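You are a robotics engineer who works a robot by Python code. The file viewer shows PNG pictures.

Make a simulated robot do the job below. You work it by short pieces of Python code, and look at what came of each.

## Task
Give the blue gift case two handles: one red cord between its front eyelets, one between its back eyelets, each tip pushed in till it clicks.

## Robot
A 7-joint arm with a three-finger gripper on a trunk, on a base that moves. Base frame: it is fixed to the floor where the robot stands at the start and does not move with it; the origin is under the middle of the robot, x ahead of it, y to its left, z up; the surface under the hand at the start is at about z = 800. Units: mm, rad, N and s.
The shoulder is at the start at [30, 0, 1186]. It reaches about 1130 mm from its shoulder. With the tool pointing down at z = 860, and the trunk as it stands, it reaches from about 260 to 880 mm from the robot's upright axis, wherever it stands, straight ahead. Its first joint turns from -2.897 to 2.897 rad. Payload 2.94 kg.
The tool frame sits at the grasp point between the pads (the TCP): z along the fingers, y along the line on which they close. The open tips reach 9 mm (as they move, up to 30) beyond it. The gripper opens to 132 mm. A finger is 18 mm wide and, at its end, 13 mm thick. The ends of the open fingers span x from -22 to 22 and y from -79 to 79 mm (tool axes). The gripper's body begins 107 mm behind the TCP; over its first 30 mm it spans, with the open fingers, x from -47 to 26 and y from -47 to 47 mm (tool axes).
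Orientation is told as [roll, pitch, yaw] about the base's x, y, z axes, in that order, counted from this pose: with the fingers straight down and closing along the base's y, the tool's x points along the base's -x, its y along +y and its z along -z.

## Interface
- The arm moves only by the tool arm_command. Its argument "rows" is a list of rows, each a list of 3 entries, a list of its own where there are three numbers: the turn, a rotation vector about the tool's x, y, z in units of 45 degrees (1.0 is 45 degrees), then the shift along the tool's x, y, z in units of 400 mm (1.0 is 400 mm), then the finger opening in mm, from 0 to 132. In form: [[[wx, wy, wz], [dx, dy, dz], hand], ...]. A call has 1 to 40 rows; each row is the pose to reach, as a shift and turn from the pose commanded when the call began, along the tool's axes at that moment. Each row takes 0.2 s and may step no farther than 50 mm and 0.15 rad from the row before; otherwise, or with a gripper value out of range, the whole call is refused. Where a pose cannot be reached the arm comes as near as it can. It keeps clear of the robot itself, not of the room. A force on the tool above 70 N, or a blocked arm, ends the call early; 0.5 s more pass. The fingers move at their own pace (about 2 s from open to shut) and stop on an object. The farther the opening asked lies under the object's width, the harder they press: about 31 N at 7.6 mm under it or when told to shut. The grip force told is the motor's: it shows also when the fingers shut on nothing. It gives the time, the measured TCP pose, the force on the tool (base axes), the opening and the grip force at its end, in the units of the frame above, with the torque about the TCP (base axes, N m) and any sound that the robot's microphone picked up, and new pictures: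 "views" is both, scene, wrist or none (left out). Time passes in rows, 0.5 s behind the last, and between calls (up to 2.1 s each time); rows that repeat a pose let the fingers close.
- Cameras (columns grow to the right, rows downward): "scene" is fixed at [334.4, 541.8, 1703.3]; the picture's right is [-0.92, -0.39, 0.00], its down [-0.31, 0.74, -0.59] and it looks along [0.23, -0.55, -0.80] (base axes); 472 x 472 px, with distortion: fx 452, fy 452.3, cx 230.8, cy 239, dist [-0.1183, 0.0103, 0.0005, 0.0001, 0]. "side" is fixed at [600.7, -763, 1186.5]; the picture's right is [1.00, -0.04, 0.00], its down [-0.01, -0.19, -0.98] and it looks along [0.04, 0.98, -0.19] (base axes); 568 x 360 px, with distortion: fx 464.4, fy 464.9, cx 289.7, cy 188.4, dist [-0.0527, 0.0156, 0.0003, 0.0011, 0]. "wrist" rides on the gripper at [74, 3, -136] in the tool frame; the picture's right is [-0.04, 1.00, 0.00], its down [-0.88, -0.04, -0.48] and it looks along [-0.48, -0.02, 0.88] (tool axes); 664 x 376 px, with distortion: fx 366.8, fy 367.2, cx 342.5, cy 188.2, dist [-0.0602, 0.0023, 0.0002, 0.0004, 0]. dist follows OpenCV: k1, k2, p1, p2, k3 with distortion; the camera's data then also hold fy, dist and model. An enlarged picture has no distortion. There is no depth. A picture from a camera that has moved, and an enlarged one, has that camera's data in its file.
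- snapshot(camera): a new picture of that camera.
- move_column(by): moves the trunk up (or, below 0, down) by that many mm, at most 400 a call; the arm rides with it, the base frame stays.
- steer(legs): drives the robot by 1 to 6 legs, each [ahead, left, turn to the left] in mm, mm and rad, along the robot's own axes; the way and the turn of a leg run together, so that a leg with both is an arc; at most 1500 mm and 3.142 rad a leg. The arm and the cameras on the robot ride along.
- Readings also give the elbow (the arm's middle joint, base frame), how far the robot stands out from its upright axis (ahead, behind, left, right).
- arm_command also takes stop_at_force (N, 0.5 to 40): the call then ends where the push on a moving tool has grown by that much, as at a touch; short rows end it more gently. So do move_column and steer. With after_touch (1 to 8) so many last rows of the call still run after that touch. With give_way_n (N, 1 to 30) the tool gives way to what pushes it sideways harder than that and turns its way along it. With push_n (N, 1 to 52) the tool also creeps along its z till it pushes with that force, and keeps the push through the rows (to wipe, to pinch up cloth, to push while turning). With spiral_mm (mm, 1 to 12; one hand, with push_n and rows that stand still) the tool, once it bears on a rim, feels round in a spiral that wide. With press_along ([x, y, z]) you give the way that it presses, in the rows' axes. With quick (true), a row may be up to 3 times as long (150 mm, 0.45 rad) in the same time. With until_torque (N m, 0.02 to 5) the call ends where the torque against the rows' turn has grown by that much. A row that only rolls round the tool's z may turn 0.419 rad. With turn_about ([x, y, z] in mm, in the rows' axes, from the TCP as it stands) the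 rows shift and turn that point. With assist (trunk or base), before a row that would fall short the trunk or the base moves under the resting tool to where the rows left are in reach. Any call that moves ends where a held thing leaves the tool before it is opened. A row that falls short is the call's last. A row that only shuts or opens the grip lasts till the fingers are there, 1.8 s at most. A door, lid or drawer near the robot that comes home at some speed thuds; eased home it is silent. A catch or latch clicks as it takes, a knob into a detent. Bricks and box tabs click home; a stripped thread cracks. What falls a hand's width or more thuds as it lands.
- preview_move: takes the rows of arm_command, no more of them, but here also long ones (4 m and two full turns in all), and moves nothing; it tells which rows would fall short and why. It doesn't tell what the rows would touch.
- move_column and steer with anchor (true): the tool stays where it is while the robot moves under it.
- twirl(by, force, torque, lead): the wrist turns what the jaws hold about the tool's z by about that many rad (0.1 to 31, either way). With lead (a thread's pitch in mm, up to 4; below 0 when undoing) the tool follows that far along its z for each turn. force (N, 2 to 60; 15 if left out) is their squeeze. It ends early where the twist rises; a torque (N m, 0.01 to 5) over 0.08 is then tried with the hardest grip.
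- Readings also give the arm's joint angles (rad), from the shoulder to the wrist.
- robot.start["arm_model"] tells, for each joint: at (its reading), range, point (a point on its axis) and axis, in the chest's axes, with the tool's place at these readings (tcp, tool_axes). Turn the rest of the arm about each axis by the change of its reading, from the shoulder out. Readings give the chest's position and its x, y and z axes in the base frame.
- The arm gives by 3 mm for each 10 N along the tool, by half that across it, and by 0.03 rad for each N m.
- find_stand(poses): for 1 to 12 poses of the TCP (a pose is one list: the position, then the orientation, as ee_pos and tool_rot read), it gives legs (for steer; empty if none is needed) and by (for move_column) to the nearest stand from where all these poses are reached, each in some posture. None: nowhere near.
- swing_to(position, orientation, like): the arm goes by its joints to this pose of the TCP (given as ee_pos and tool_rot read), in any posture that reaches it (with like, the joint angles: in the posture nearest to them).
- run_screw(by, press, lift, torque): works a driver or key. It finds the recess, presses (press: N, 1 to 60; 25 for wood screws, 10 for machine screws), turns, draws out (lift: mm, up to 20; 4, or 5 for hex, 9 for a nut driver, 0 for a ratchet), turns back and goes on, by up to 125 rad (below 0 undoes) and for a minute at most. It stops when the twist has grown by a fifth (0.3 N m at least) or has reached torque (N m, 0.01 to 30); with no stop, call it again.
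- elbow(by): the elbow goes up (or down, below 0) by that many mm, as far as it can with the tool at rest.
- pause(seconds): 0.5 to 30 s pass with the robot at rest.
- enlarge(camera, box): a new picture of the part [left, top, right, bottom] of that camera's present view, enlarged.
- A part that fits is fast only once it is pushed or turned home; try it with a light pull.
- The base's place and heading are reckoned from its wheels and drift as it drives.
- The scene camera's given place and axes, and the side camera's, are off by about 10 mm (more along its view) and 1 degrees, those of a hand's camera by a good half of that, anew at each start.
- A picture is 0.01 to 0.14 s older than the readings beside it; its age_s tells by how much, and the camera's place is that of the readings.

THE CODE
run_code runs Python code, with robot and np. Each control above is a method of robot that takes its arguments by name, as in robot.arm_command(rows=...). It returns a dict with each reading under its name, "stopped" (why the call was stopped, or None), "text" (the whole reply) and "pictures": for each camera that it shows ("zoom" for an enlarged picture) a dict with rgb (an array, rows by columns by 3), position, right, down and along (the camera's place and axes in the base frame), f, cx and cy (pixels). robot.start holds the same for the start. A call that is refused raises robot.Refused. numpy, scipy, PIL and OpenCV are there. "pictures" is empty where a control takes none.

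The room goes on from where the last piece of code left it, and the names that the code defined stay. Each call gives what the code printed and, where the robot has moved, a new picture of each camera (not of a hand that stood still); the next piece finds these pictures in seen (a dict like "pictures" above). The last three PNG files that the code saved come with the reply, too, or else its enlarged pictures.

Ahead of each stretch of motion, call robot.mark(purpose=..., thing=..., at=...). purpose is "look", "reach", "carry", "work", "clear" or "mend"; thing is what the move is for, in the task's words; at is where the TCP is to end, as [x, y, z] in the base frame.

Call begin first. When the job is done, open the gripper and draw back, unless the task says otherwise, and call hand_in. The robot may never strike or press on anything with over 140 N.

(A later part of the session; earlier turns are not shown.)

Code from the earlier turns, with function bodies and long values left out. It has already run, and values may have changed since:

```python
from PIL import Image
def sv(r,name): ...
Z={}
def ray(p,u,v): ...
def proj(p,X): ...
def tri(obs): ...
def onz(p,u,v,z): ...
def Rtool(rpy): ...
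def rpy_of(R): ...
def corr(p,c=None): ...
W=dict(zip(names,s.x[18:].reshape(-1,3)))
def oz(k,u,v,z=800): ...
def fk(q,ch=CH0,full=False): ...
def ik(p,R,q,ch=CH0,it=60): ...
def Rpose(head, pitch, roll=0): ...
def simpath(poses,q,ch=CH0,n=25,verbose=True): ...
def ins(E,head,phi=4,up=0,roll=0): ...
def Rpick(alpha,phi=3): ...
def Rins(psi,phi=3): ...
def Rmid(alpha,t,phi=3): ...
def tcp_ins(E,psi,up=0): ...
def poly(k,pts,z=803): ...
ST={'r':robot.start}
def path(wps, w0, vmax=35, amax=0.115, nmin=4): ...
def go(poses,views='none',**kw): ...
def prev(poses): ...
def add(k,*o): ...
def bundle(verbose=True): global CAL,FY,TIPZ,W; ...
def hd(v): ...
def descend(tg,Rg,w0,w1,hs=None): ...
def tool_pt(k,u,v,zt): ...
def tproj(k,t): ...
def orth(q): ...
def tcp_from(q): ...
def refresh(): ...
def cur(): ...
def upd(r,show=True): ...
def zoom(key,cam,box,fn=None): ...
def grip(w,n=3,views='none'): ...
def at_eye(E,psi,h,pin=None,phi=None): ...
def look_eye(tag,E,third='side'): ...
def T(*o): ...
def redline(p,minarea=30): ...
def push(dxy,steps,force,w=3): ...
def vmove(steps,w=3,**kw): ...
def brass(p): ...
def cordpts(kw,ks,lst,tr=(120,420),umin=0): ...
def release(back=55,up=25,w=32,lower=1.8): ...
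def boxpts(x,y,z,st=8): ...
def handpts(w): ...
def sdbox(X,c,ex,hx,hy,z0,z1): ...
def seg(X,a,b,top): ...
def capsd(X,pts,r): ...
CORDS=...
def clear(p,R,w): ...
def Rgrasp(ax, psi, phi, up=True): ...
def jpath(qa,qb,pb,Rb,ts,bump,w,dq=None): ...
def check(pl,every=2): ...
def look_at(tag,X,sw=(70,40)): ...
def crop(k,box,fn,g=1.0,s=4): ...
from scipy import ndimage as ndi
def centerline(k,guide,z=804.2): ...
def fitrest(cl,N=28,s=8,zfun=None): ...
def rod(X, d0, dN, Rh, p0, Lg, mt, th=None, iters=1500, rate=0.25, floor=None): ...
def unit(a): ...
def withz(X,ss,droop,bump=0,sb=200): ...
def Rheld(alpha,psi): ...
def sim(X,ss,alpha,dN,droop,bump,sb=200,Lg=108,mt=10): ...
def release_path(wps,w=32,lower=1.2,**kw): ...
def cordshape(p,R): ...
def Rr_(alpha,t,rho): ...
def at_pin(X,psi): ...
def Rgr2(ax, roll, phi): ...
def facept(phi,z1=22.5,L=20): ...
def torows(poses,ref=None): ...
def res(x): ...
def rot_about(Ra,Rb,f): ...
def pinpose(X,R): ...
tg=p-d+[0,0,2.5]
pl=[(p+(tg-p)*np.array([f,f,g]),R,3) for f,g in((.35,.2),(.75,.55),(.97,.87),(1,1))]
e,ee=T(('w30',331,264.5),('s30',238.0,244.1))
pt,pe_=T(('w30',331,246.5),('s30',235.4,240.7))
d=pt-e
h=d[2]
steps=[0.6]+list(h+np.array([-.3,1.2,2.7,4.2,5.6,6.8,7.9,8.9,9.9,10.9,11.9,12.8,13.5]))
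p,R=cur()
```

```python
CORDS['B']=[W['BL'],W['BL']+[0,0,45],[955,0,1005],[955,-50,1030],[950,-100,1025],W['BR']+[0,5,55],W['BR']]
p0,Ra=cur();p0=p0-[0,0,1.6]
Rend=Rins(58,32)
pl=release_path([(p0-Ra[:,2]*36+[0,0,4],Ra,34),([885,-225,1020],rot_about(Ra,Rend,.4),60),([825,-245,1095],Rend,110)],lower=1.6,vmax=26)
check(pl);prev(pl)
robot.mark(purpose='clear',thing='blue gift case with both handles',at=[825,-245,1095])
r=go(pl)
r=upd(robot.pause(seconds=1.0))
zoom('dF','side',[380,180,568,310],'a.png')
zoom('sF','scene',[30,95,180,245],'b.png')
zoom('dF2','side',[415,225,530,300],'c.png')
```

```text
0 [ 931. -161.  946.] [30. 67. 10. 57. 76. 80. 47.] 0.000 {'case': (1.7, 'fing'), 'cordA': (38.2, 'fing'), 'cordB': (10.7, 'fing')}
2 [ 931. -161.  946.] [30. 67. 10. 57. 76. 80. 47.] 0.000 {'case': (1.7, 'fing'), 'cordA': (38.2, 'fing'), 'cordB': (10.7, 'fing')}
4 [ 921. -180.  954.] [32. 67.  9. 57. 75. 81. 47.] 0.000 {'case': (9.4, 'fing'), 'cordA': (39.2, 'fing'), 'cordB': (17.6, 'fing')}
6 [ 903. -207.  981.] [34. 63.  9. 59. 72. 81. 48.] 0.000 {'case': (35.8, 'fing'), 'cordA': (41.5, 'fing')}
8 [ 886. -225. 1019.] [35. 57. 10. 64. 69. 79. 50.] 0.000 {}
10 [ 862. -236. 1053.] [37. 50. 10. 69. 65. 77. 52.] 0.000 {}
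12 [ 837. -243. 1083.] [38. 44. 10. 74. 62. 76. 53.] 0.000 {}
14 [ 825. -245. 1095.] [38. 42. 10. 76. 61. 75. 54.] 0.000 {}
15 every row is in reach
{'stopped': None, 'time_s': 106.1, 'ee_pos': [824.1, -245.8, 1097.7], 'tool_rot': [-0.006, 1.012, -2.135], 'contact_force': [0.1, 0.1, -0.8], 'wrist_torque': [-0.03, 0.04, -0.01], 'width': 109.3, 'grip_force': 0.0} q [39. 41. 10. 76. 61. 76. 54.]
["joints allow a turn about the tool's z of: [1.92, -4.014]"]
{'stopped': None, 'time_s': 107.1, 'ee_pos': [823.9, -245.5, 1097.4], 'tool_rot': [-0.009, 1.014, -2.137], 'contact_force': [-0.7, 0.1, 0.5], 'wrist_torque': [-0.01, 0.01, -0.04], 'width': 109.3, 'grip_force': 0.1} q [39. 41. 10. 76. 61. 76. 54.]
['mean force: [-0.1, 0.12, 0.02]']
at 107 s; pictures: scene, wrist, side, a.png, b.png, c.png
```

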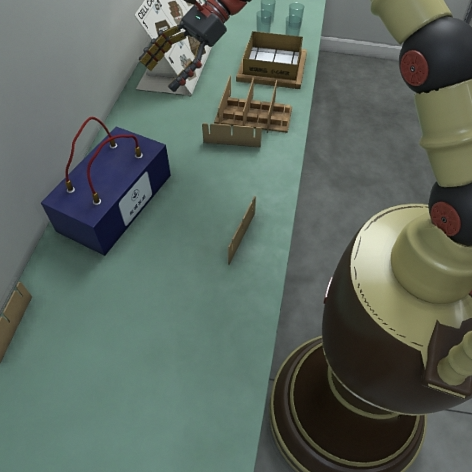

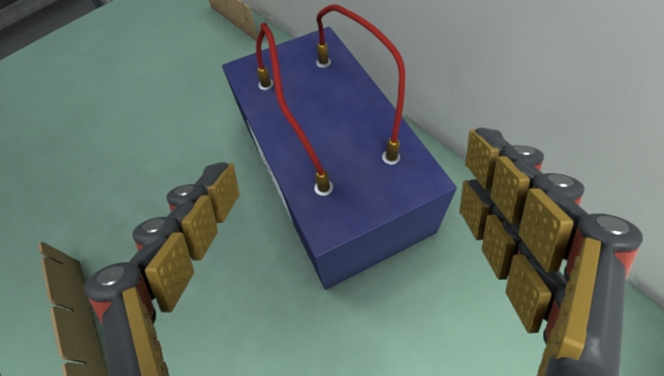

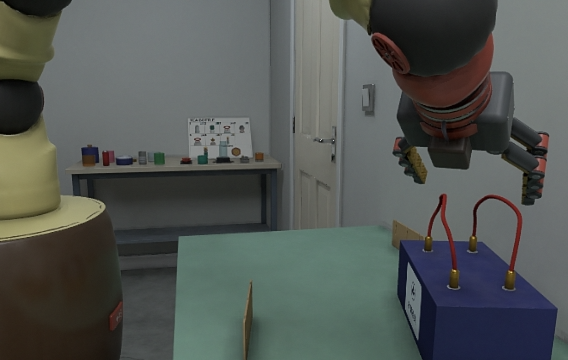

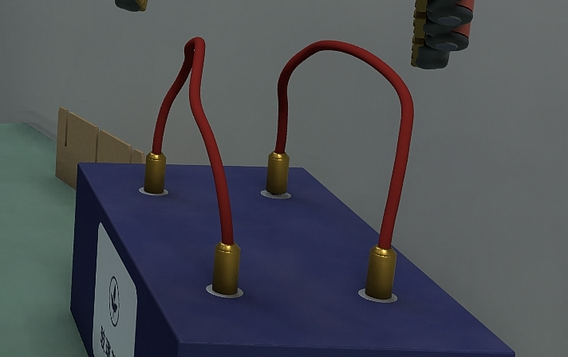

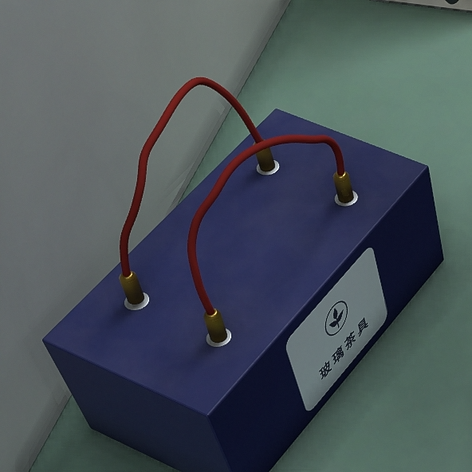

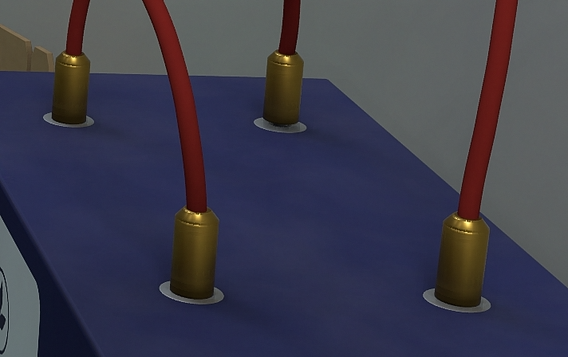

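```python
q=dict(robot.start['pictures']['side'],cam='side');u,v=proj(corr(q),W['BL']+[0,0,6])
zoom('dG','side',[u-47,v-38,u+48,v+22])
zoom('wG','wrist',[240,30,351,93],'b.png')
ims=[]
for k in('d22','d23c','d24','d25c','dG'):
    q=corr(Z[k]);c0=proj(q,W['BL']+[0,0,14]);s=Z[k]['f']/Z['dG']['f']
    im=Image.fromarray(Z[k]['rgb']).transform((200,400),Image.EXTENT,(c0[0]+.5-35*s,c0[1]+.5-70*s,c0[0]+.5+35*s,c0[1]+.5+70*s),Image.BICUBIC)
    ims.append(np.clip(np.array(im)*1.6,0,255).astype('uint8'))
Image.fromarray(np.hstack(ims)).save('a.png')
ims=[]
for k in('FL','BL','FR','BR'):
    q=dict(robot.start['pictures']['side'],cam='side');u,v=proj(corr(q),W[k]+[0,0,10])
    z=zoom('dH'+k,'side',[u-47,v-30,u+48,v+30]);q=corr(z);c0=proj(q,W[k]+[0,0,14]);s=np.linalg.norm(proj(q,W[k]+[0,0,24])-c0)/30
    im=Image.fromarray(z['rgb']).transform((250,500),Image.EXTENT,(c0[0]+.5-35*s,c0[1]+.5-70*s,c0[0]+.5+35*s,c0[1]+.5+70*s),Image.BICUBIC)
    ims.append(np.clip(np.array(im)*1.6,0,255).astype('uint8'))
Image.fromarray(np.hstack(ims)).save('c.png')
```

```text
at 107 s; pictures: b.png, a.png, c.png
```

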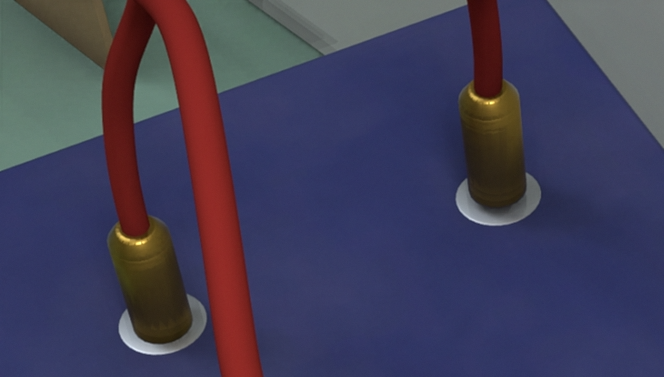

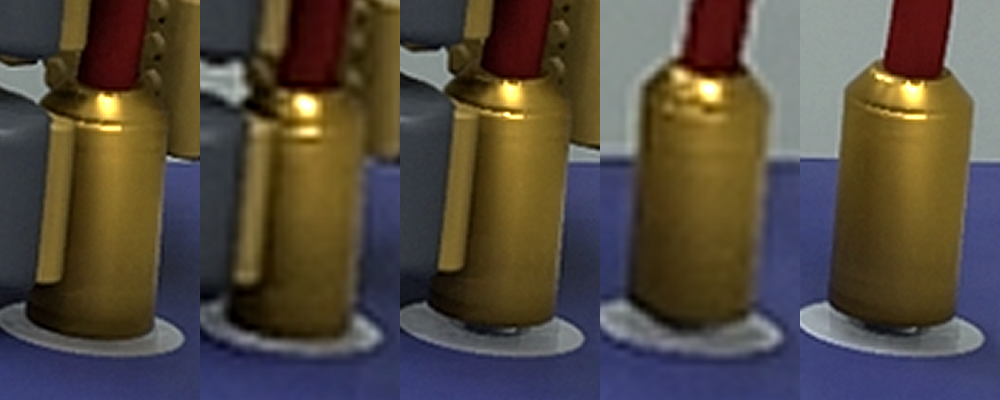

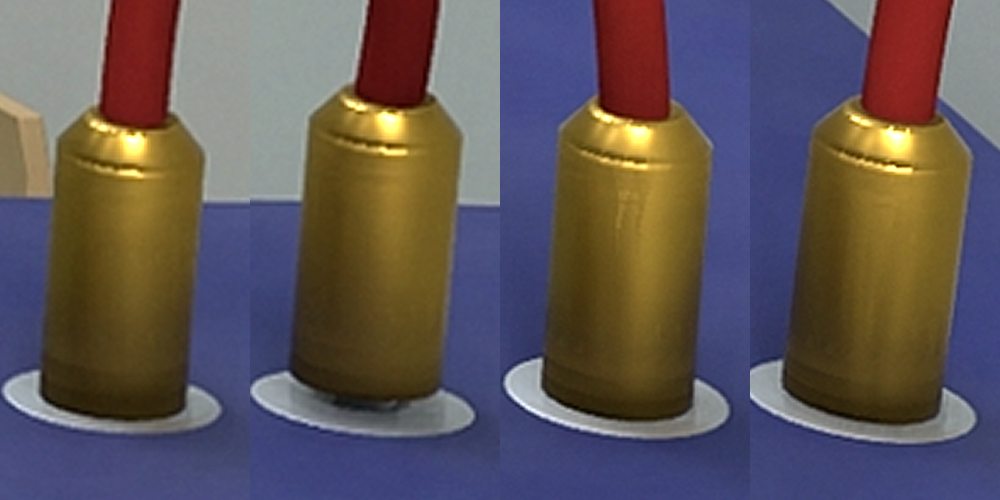

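```python
wq=robot.snapshot(camera='wrist')['pictures']['wrist'];wq['cam']='wrist';wq['tcp']=cur();Z['wF']=wq
def trace(kw,ks,lst,tr,sel):
    m=redline(Z[ks]);vs,us=np.nonzero(m);s_=sel(us,vs);us,vs=us[s_],vs[s_];q=corr(Z[ks]);out=[]
    m2=redline(Z['wF']);v2,u2=np.nonzero(m2);q2=corr(Z['wF'])
    for u,v in lst:
        o,d=ray(corr(Z[kw]),u,v);ts=np.linspace(*tr,301);X=o+ts[:,None]*d
        ds=np.array([np.sqrt(np.min((us-a)**2+(vs-b)**2)) for a,b in(proj(q,x) for x in X)])+np.array([np.sqrt(np.min((u2-a)**2+(v2-b)**2)) for a,b in(proj(q2,x) for x in X)])
        ok=ds<=ds.min()+.5;out.append(X[ok].mean(0));print((u,v),out[-1].round(0),round(ds.min(),1),ok.sum())
    return out
CB=trace('sF','dF',[(124,250),(131,215),(141,180),(147,150),(165,115),(185,88),(200,80),(222,92),(245,118)],(1020,1260),lambda u,v:u>260)
CAf=trace('sF','dF',[(203,295),(192,250),(197,218),(220,178),(250,151),(290,138),(325,139),(339,155)],(980,1220),lambda u,v:u<260)
sl=T(('dHBL',*proj(corr(Z['dHBL']),W['BL'])),('sF',136.5,300.5));print(sl,W['BL'])
```

```text
(124, 250) [954.  20. 965.] 0.6 7
(131, 215) [949.   6. 990.] 7.8 4
(141, 180) [ 943.  -11. 1013.] 0.5 2
(147, 150) [976. -57. 993.] 0.5 7
(165, 115) [ 952.  -64. 1029.] 0.5 7
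(185, 88) [ 952.  -92. 1032.] 0.6 23
(200, 80) [ 953. -111. 1025.] 0.4 20
(222, 92) [ 952. -130. 1000.] 0.4 5
(245, 118) [ 944. -138.  969.] 0.5 6
(203, 295) [878.  33. 960.] 0.4 5
(192, 250) [890.  17. 987.] 0.4 9
(197, 218) [ 886.    5. 1009.] 0.8 2
(220, 178) [ 877.  -20. 1029.] 0.3 3
(250, 151) [ 870.  -50. 1032.] 0.3 6
(290, 138) [ 857.  -81. 1023.] 0.4 6
(325, 139) [ 851. -114.  997.] 0.5 15
(339, 155) [ 856. -133.  963.] 0.5 10
(array([956.63,  26.95, 915.19]), [0.0, 0.0]) [955.77  24.97 915.89]
at 107 s; pictures: none, as the robot has not moved
```

```python
W['BL']=np.array([956.5,26,915.5])
CORDS['B']=[W['BL'],W['BL']+[0,0,30],CB[0],CB[1],CB[2],[947,-40,1026]]+CB[4:]+[W['BR']+[0,0,30],W['BR']]
CORDS['A']=[W['FL']]+CAf+[W['FR']]
Rv=Rpick(-101,0);SV=np.array([-6.5,0,28.0])
pv=W['BL']+[0,0,6.5]-Rv@SV;print(pv)
wps=[([880,-140,1125],Rmid(-110,.28,0),70),([945,0,1105],Rmid(-102,.02,0),46),(pv+[-2,0,100],Rv,42),(pv+[0,0,48],Rv,40)]
pl=path(wps,110,vmax=28,amax=0.09)
check(pl);print(clear(pv,Rv,30));prev(pl+[(pv,Rv,30),(pv-[0,0,7],Rv,30)])
```

```text
[957.74  32.38 950.  ]
0 [ 826. -242. 1100.] [37. 41. 10. 75. 59. 75. 56.] 0.000 {}
2 [ 837. -222. 1111.] [34. 40.  8. 74. 52. 73. 61.] 0.000 {}
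4 [ 852. -194. 1120.] [29. 40.  6. 72. 43. 71. 68.] 0.000 {}
6 [ 869. -161. 1124.] [23. 40.  4. 70. 33. 70. 76.] 0.000 {}
8 [ 888. -124. 1125.] [17. 42.  3. 66. 23. 70. 84.] 0.000 {}
10 [ 913.  -73. 1120.] [ 9. 46.  1. 61. 12. 72. 93.] 0.000 {}
12 [ 936.  -21. 1112.] [ 3. 51. -1. 54.  4. 75. 99.] 0.000 {}
14 [ 950.   16. 1091.] [ -1.  55.  -2.  50.   1.  77. 103.] 0.000 {'wall': (40.2, 'cam')}
16 [ 956.   32. 1038.] [ -3.  58.  -1.  50.  -0.  73. 104.] 0.000 {'wall': (31.1, 'cam'), 'cordA': (37.1, 'fing'), 'cordB': (26.0, 'fing')}
18 [ 958.   32. 1005.] [ -3.  59.   1.  50.  -0.  70. 104.] 0.000 {'wall': (29.9, 'cam'), 'cordA': (30.8, 'fing'), 'cordB': (17.4, 'fing')}
19 [958.  32. 998.] [ -3.  60.   1.  51.   0.  69. 104.] 0.000 {'wall': (29.8, 'cam'), 'cordA': (28.5, 'fing'), 'cordB': (16.4, 'fing')}
{'case': (6.2, 'fing'), 'wall': (29.8, 'cam'), 'cordA': (31.7, 'fing'), 'cordB': (10.9, 'fing')}
22 every row is in reach
at 107 s; pictures: scene, wrist, side
```

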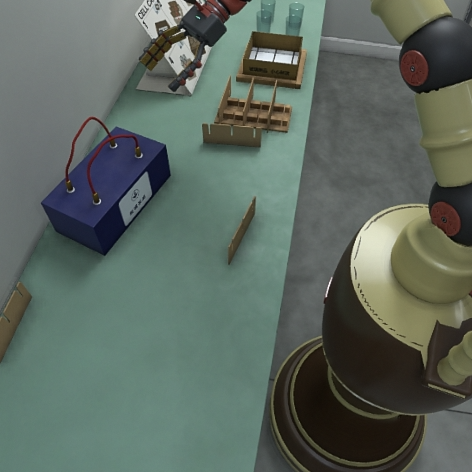

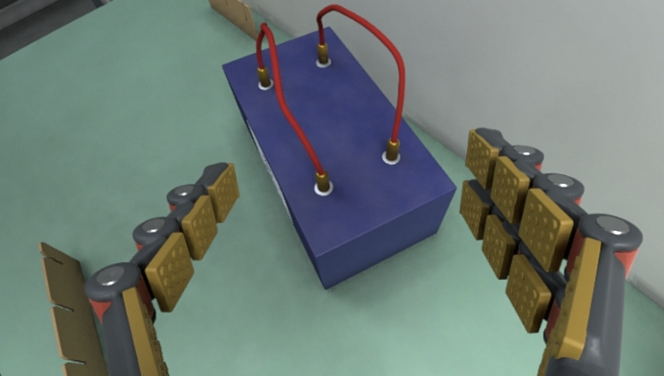

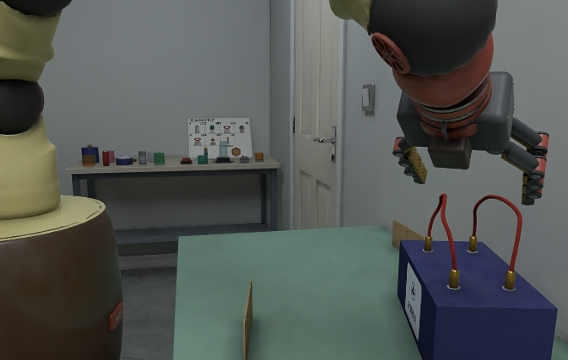

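```python
wps[-1]=(pv+[0,0,24],Rv,36)
pl=path(wps,110,vmax=28,amax=0.09)
robot.mark(purpose='mend',thing='tip in the back left eyelet, raised 2 mm by the check pull',at=pv.tolist())
r=go(pl)
look_eye('33','BL')
p,R=cur();print(p,R.T@(W['BL']-p))
```

```text
{'stopped': None, 'time_s': 112.7, 'ee_pos': [959.8, 30.9, 974.4], 'tool_rot': [0.002, -0.002, -1.764], 'contact_force': [-0.3, -0.1, 0.0], 'wrist_torque': [0.01, 0.03, -0.02], 'width': 36.5, 'grip_force': 0.1} q [ -2.  58.   4.  52.  -0.  66. 103.]
["joints allow a turn about the tool's z of: [1.222, -4.712]"]
tcp [958.2   29.13 973.82] pin-eye [ -5.   -31.27  27.87]
w eye [330.19 193.37] pin [352.76 629.08]
d eye [275.45 242.98] pin [310.91 186.31]
s eye [241.84 243.68] pin [274.91 148.67]
[958.2   29.13 973.82] [-3.31 -1.03 58.32]
at 113 s; pictures: scene, wrist, side, a.png, b.png, c.png
```

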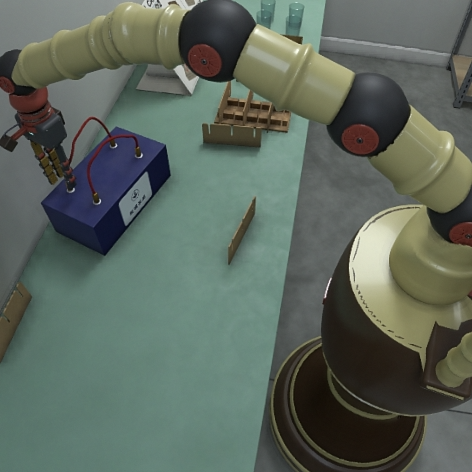

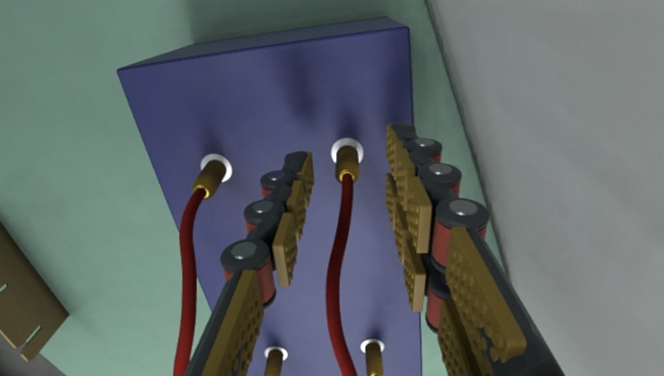

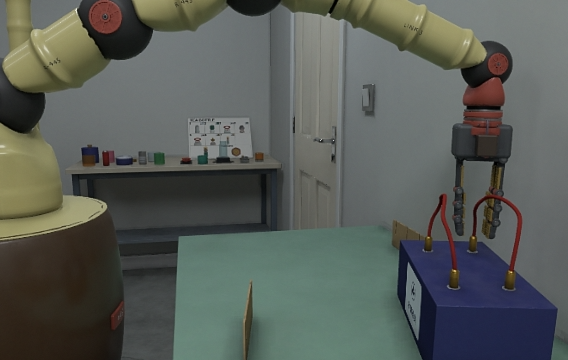

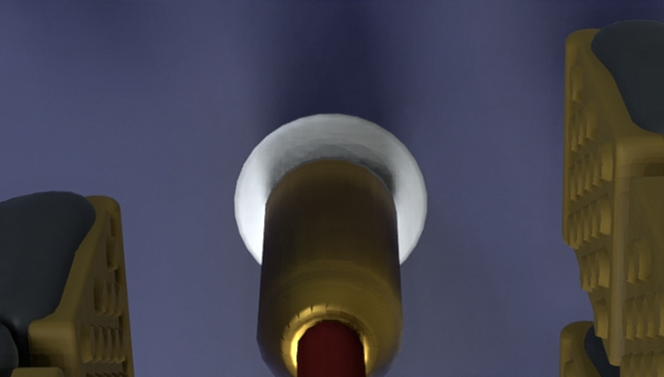

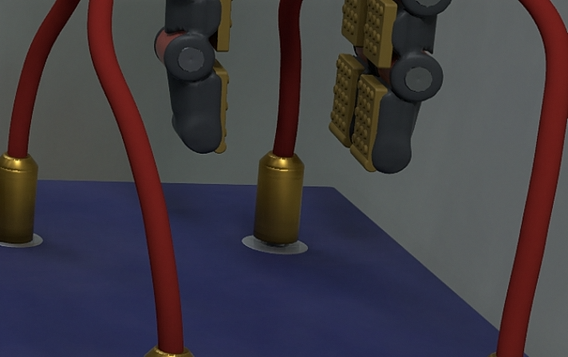

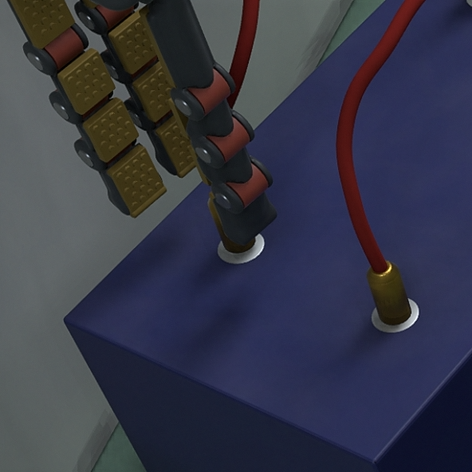

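```python
et=tool_pt('w33',331,201,58.6);print(et)
p,R=cur();dt=np.array([et[0]+6.0,et[1],58.6-34.8]);print(dt)
tg=p+R@dt
pl=[(p+R@(dt*np.array([f,f,g])),R,w) for f,g,w in((.2,.1,26),(.55,.3,24),(.85,.55,24),(1,.78,24),(1,.93,24),(1,1,24))]
robot.mark(purpose='mend',thing='tip in the back left eyelet, raised 2 mm by the check pull',at=tg.tolist())
r=go(pl)
look_eye('34','BL')
```

```text
[-4.21 -0.98 58.6 ]
[ 1.79 -0.98 23.8 ]
{'stopped': None, 'time_s': 114.2, 'ee_pos': [957.7, 33.4, 949.0], 'tool_rot': [0.0, -0.004, -1.762], 'contact_force': [0.5, 0.0, -0.2], 'wrist_torque': [0.01, -0.01, -0.01], 'width': 23.7, 'grip_force': 0.1} q [ -2.  59.   5.  52.  -0.  64. 103.]
["joints allow a turn about the tool's z of: [1.047, -4.712]"]
tcp [956.27  34.33 949.21] pin-eye [ -7.03 -26.09   3.31]
w eye [330.4  182.64] pin [316.84 462.22]
d eye [275.45 242.98] pin [290.07 260.53]
s eye [241.84 243.68] pin [289.12 199.62]
at 114 s; pictures: scene, wrist, side, a.png, b.png, c.png
```

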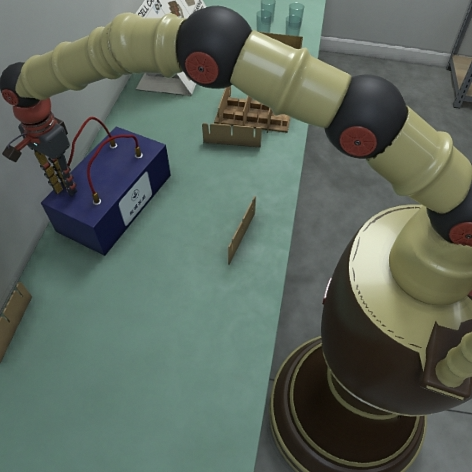

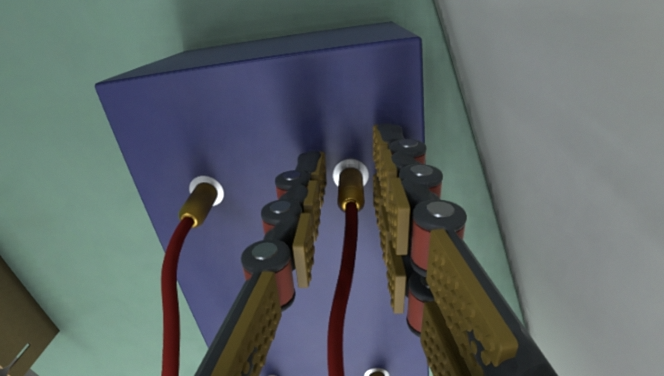

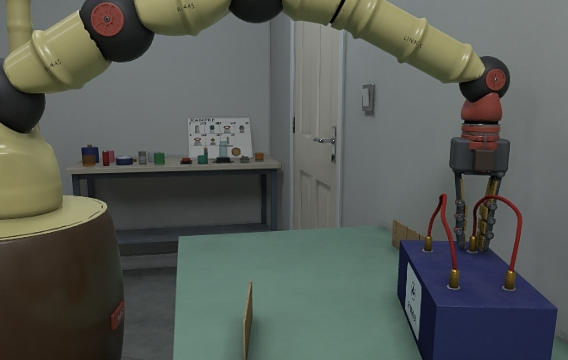

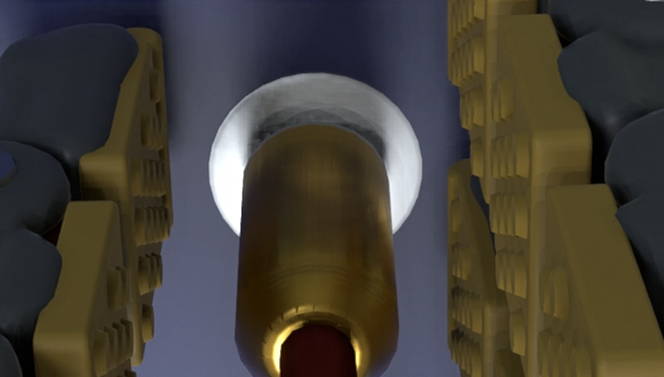

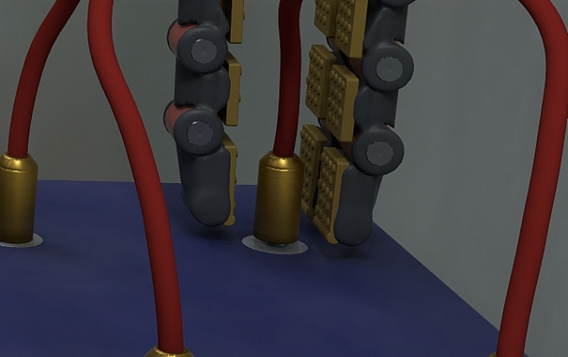

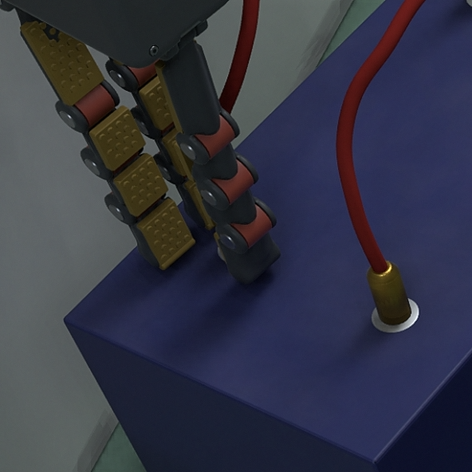

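```python
et=tool_pt('w34',315.5,172,34.3);print(et)
assert -8.5<et[0]<-4.5 and abs(et[1])<1.2
r=grip(3,2)
p,R=cur()
robot.mark(purpose='mend',thing='press the tip in the back left eyelet home again',at=(p+[0,0,-2]).tolist())
r=push([0,0],[.8,1.6,2.4,3.2,4,4.7,5.4,6,6.5],16)
look_eye('35','BL')
```

```text
[-7.24  0.63 34.3 ]
{'stopped': None, 'time_s': 115.3, 'ee_pos': [957.7, 33.3, 949.3], 'tool_rot': [0.004, -0.001, -1.764], 'contact_force': [-1.4, 0.1, -0.8], 'wrist_torque': [0.02, 0.05, -0.01], 'width': 12.8, 'grip_force': 25.0} q [ -2.  59.   5.  52.   0.  64. 103.]
['mean force: [-0.47, 0.19, 0.17]', "joints allow a turn about the tool's z of: [1.047, -4.712]"]
{'stopped': None, 'time_s': 117.3, 'ee_pos': [958.3, 33.2, 949.3], 'tool_rot': [0.002, -0.002, -1.764], 'contact_force': [-3.6, 0.5, 8.0], 'wrist_torque': [-0.02, 0.18, -0.04], 'width': 12.8, 'grip_force': 25.8} q [ -2.  60.   4.  51.  -0.  64. 103.]
["joints allow a turn about the tool's z of: [1.047, -4.712]"]
tcp [958.27  32.9  948.46] pin-eye [ -4.92 -27.49   2.49]
w eye [327.26 183.42] pin [340.94 468.22]
d eye [275.45 242.98] pin [298.89 264.65]
s eye [241.84 243.68] pin [287.26 197.31]
at 117 s; pictures: scene, wrist, side, a.png, b.png, c.png
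```

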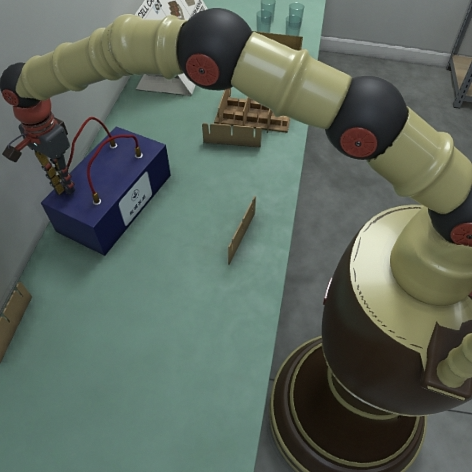

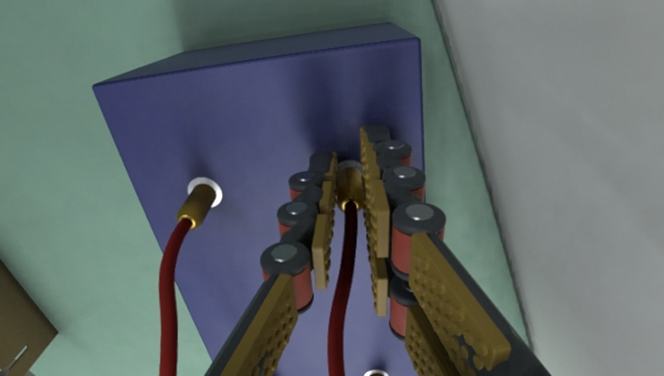

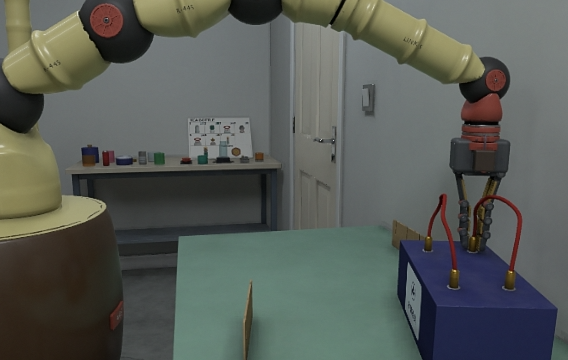

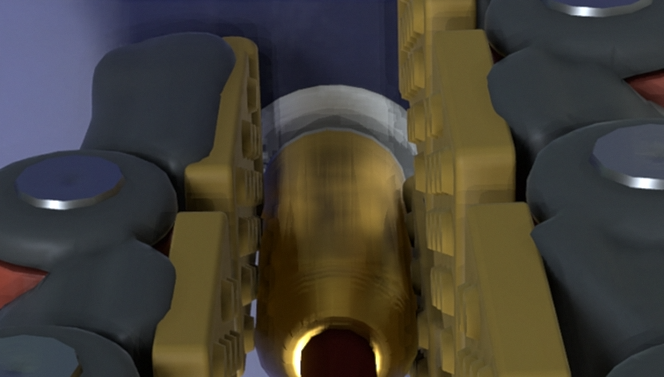

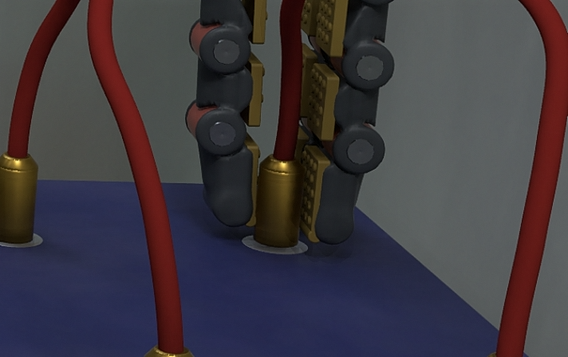

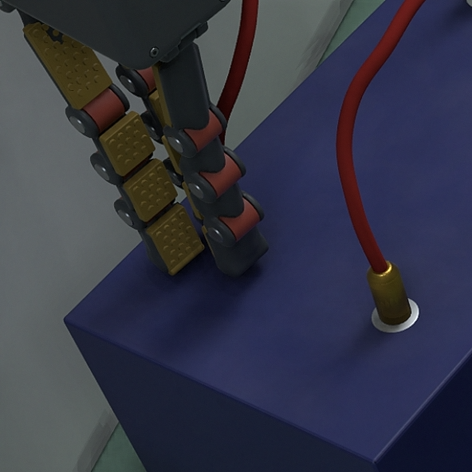

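```python
def strip(keys,fn='a.png'):
    ims=[]
    for k in keys:
        q=corr(Z[k]);c0=proj(q,W['BL']+[0,0,14]);s=Z[k]['f']/Z['dG']['f']
        im=Image.fromarray(Z[k]['rgb']).transform((250,500),Image.EXTENT,(c0[0]+.5-35*s,c0[1]+.5-70*s,c0[0]+.5+35*s,c0[1]+.5+70*s),Image.BICUBIC)
        ims.append(np.clip(np.array(im)*1.6,0,255).astype('uint8'))
    Image.fromarray(np.hstack(ims)).save(fn)
strip(['d22','d34','d35'])
```

```text
at 117 s; pictures: a.png
```

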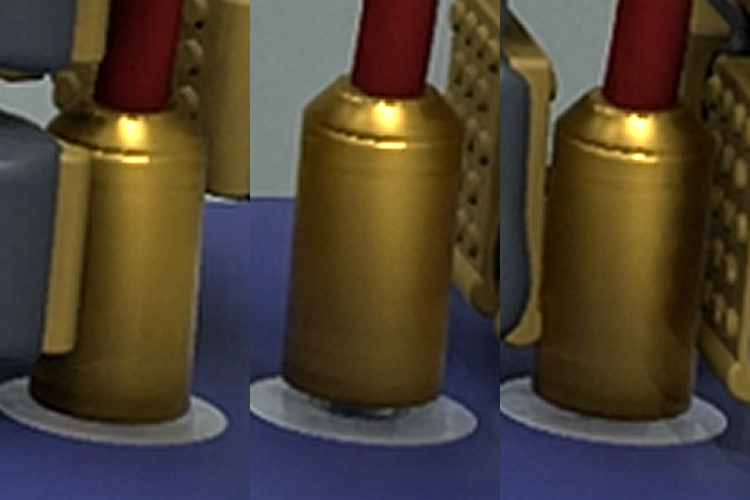

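```python
r=push([0,0],[.8,1.6,2.3,3,3],8)
zoom('d36','side',[424,207,519,267])
f=ST['r']['contact_force'][2];print(f)
p,R=cur()
robot.mark(purpose='work',thing='light pull on the tip in the back left eyelet',at=(p+[0,0,.5]).tolist())
r=vmove([2.5,5,7,8.3,9,9,9])
zoom('d37','side',[424,207,519,267])
strip(['d22','d35','d36','d37'])
```

```text
{'stopped': None, 'time_s': 118.5, 'ee_pos': [958.2, 33.5, 946.7], 'tool_rot': [0.0, -0.001, -1.764], 'contact_force': [-6.1, 3.7, 11.9], 'wrist_torque': [-0.01, 0.25, -0.03], 'width': 12.8, 'grip_force': 25.2} q [ -2.  60.   4.  51.   0.  65. 103.]
["joints allow a turn about the tool's z of: [1.222, -4.712]"]
11.9
{'stopped': None, 'time_s': 120.0, 'ee_pos': [957.9, 33.5, 946.8], 'tool_rot': [0.007, 0.001, -1.762], 'contact_force': [3.1, 0.1, 0.0], 'wrist_torque': [0.07, -0.1, 0.03], 'width': 12.8, 'grip_force': 24.8} q [ -2.  58.   5.  53.   0.  63. 103.]
['mean force: [2.21, 0.39, 0.29]', "joints allow a turn about the tool's z of: [1.047, -4.712]"]
at 120 s; pictures: scene, wrist, side, a.png
```

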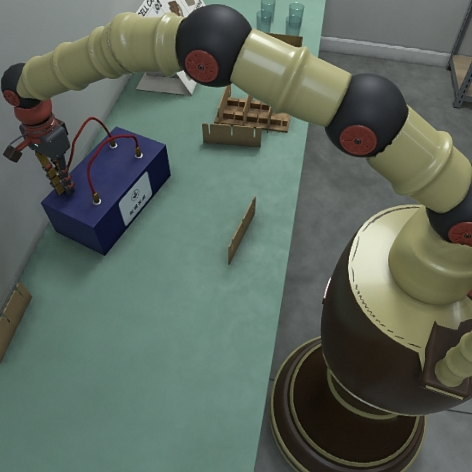

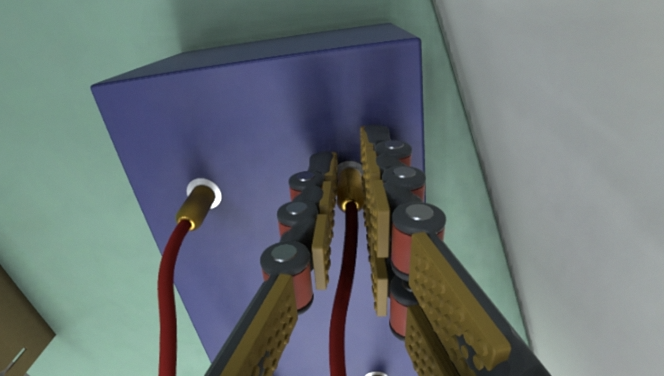

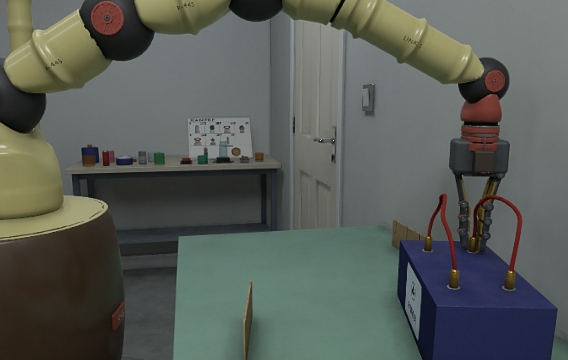

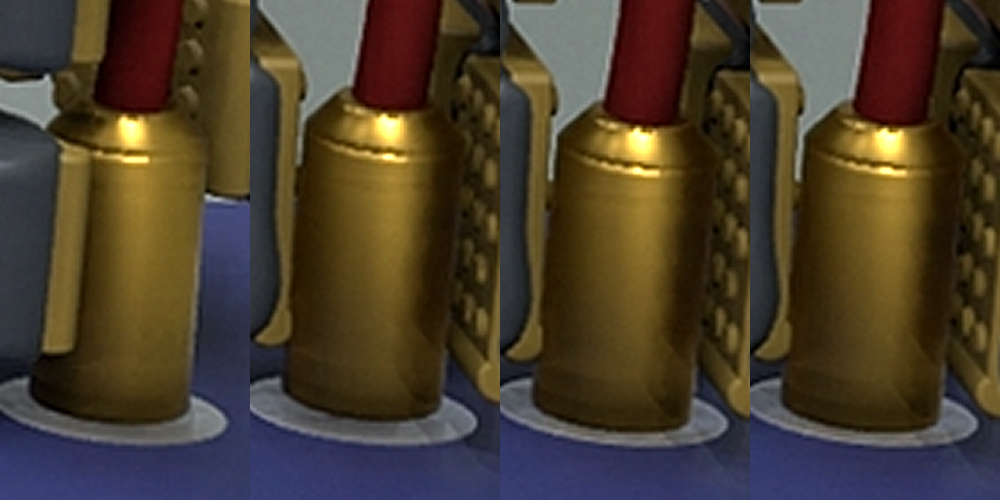

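```python
r=vmove([1.2,2.3,2.3,2.3])
zoom('d38','side',[424,207,519,267])
strip(['d36','d37','d38'])
```

```text
{'stopped': None, 'time_s': 120.9, 'ee_pos': [957.5, 33.1, 949.6], 'tool_rot': [0.005, 0.002, -1.763], 'contact_force': [1.1, 2.2, -2.8], 'wrist_torque': [0.14, -0.05, 0.01], 'width': 12.8, 'grip_force': 25.1} q [ -2.  58.   5.  52.   0.  64. 103.]
['mean force: [1.16, 1.63, -2.74]', "joints allow a turn about the tool's z of: [1.047, -4.712]"]
at 121 s; pictures: scene, wrist, side, a.png
```

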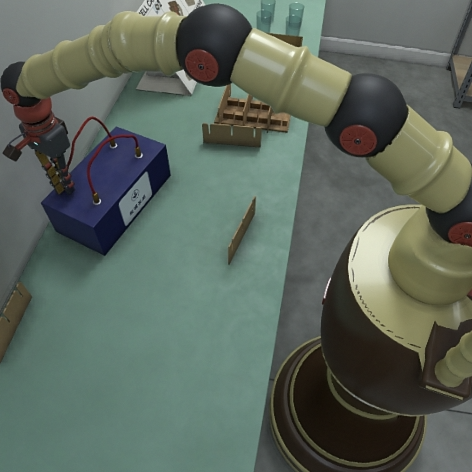

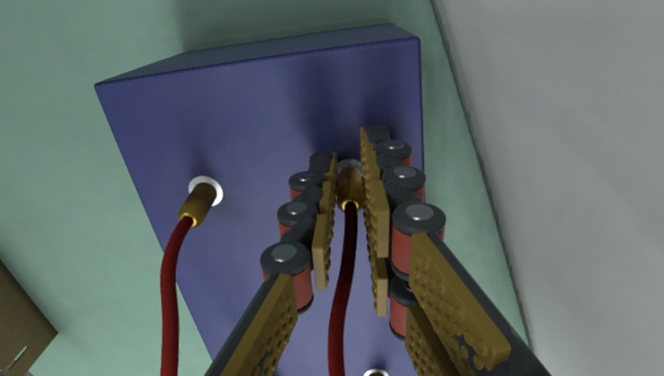

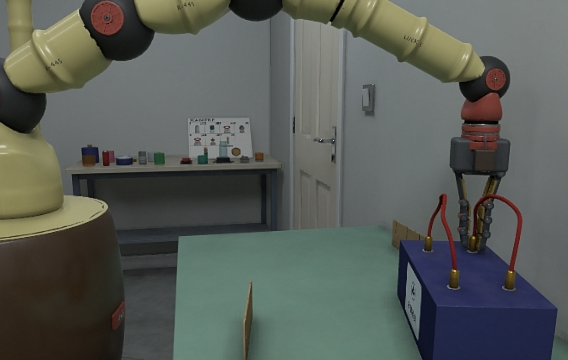

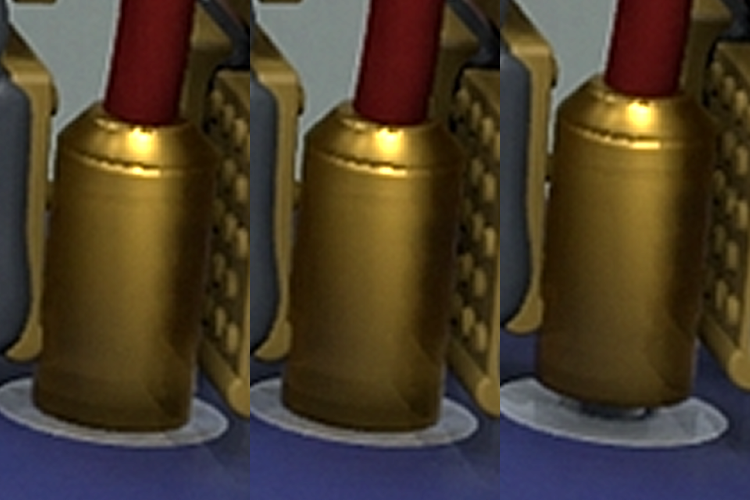

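```python
r=vmove([1,2,2,2,2])
zoom('d39','side',[424,207,519,267])
def bottom(k):
    q=corr(Z[k]);im=Z[k]['rgb'].astype(float);hs=np.arange(-1,36,.1);out=[]
    dv=W['BL']-q['position'];dv[2]=0;dv/=np.linalg.norm(dv)
    for h in hs:
        u,v=proj(q,W['BL']-dv*6.5+[0,0,h]);out.append([ndi.map_coordinates(im[...,c],[[v]*5,u+np.arange(-2,3)],order=1).mean() for c in range(3)])
    out=np.array(out);y=(out[:,0]-out[:,2])/(out.sum(1)+1)
    i=np.argmax(y>0.5*np.median(y[60:150]));g=out[:,1]/(out[:,0]+1);j=np.where((g<0.45)&(hs>24))[0]
    return round(hs[i],1),round(hs[j[0]],1) if len(j) else None
for k in('d22','d24','dG','d34','d35','d36','d37','d38','d39'): print(k,bottom(k))
strip(['d24','d34','d38','d39'])
```

```text
{'stopped': None, 'time_s': 122.2, 'ee_pos': [958.0, 32.5, 954.0], 'tool_rot': [0.005, -0.001, -1.763], 'contact_force': [-2.0, -0.8, 1.4], 'wrist_torque': [0.01, 0.0, 0.01], 'width': 12.8, 'grip_force': 25.4} q [ -2.  58.   5.  52.   0.  64. 103.]
['mean force: [-0.41, 0.38, 0.5]', "joints allow a turn about the tool's z of: [1.047, -4.712]", 'heard: pop']
d22 (np.float64(0.6), np.float64(28.1))
d24 (np.float64(2.0), np.float64(29.5))
dG (np.float64(2.0), np.float64(29.4))
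d34 (np.float64(2.0), np.float64(29.4))
d35 (np.float64(1.0), np.float64(28.3))
d36 (np.float64(-0.1), np.float64(27.1))
d37 (np.float64(-0.1), np.float64(27.0))
d38 (np.float64(2.1), np.float64(29.5))
d39 (np.float64(7.9), np.float64(35.2))
at 122 s; pictures: scene, wrist, side, a.png
```

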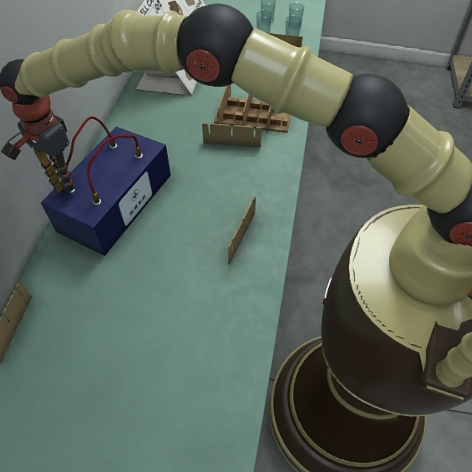

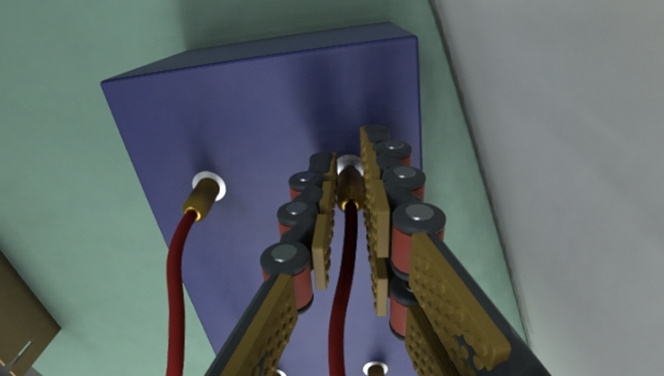

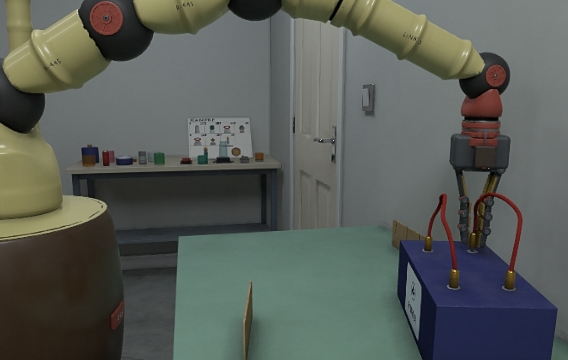

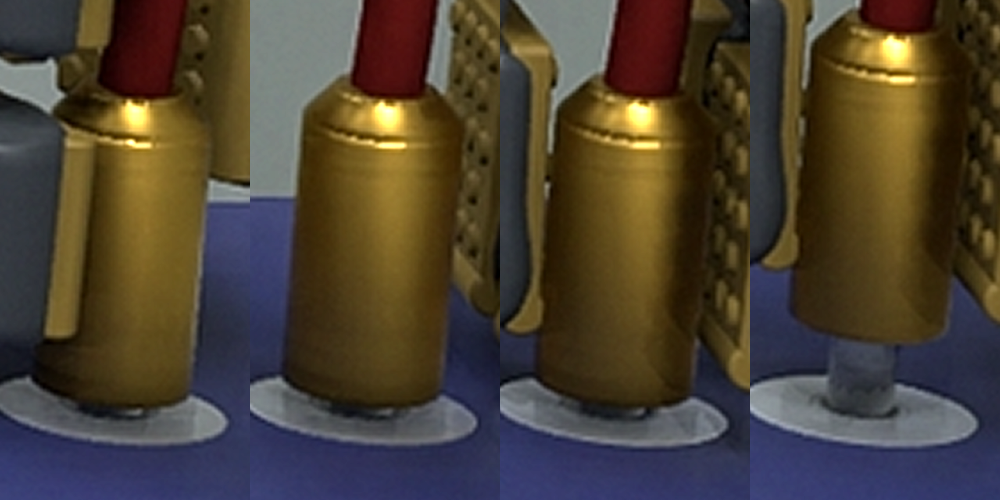

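```python
p,R=cur()
robot.mark(purpose='mend',thing='tip pulled out of the back left eyelet: lift it clear',at=(p+[0,0,4]).tolist())
r=vmove([1.5,3,4,4])
look_eye('40','BL');print(bottom('d40'))
crop('d40',(225,180,325,270),'c.png',1.9,7)
```

```text
{'stopped': None, 'time_s': 123.1, 'ee_pos': [958.4, 33.6, 955.9], 'tool_rot': [0.005, -0.001, -1.763], 'contact_force': [0.0, -0.3, 0.7], 'wrist_torque': [-0.04, 0.02, 0.03], 'width': 12.8, 'grip_force': 25.5} q [ -2.  58.   5.  52.   0.  65. 103.]
["joints allow a turn about the tool's z of: [1.047, -4.712]"]
tcp [956.75  33.5  957.6 ] pin-eye [ -6.33 -26.84  11.57]
w eye [325.16 183.98] pin [322.74 510.12]
d eye [275.45 242.98] pin [295.63 234.74]
s eye [241.84 243.68] pin [283.04 184.29]
(np.float64(-0.4), None)
at 123 s; pictures: scene, wrist, side, a.png, b.png, c.png
```

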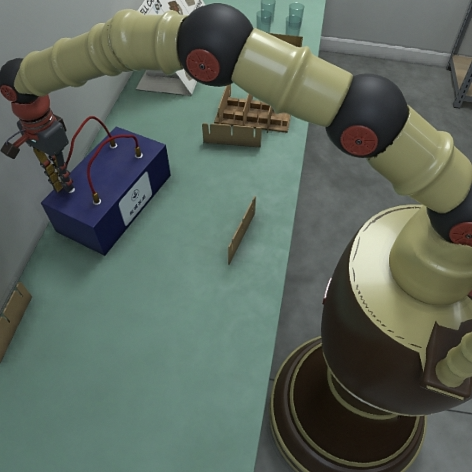

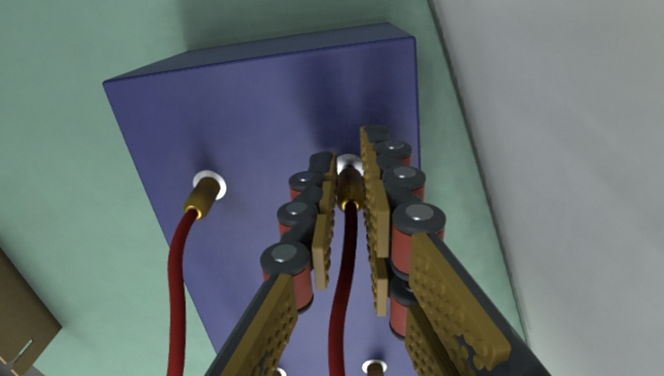

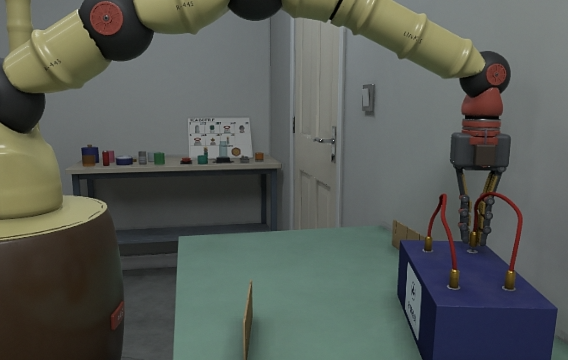

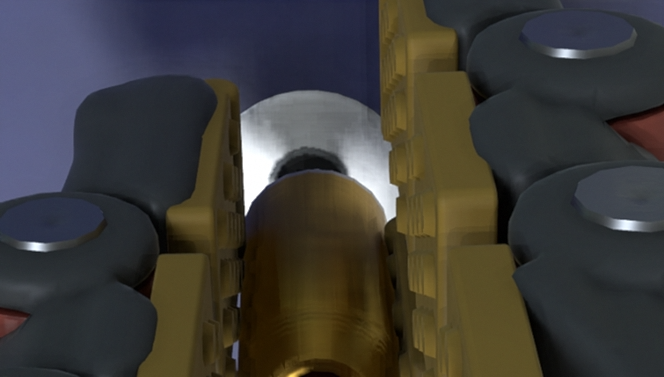

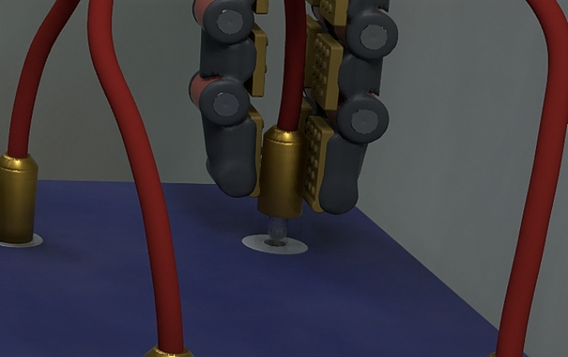

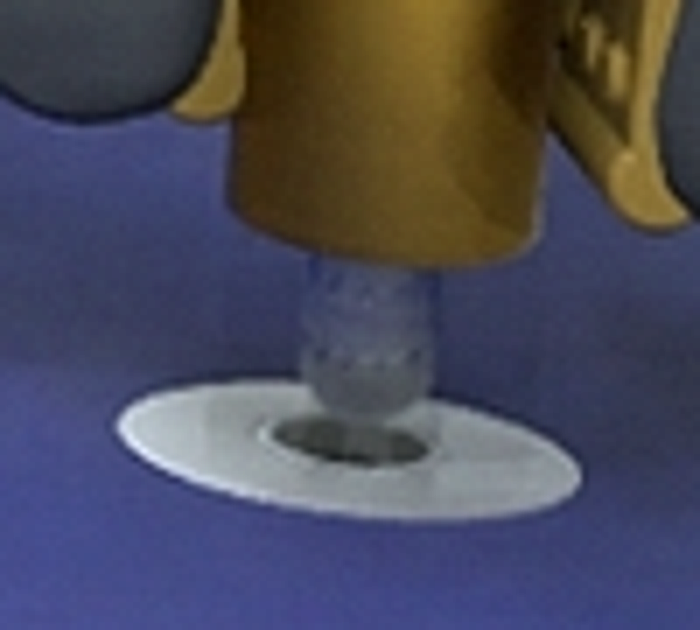

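```python
p,R=cur()
robot.mark(purpose='mend',thing='press the tip into the back left eyelet again',at=(p+[-.6,0,-10.7]).tolist())
r=push([-0.6,0],[.5,1.8,3.3,4.8,6.3,7.6,8.8,10,11,12,13,14,15,15.8,16.5],18)
zoom('d41','side',[424,207,519,267],'b.png');print(bottom('d41'))
strip(['d22','d37','d41'])
```

```text
{'stopped': None, 'time_s': 126.3, 'ee_pos': [958.3, 34.0, 946.6], 'tool_rot': [0.003, -0.005, -1.764], 'contact_force': [-1.9, -0.3, 11.2], 'wrist_torque': [-0.11, 0.12, 0.0], 'width': 12.8, 'grip_force': 25.2} q [ -2.  59.   5.  51.  -0.  64. 103.]
["joints allow a turn about the tool's z of: [1.047, -4.712]", 'heard: snap']
(np.float64(-0.1), np.float64(27.0))
at 126 s; pictures: scene, wrist, side, b.png, a.png
```

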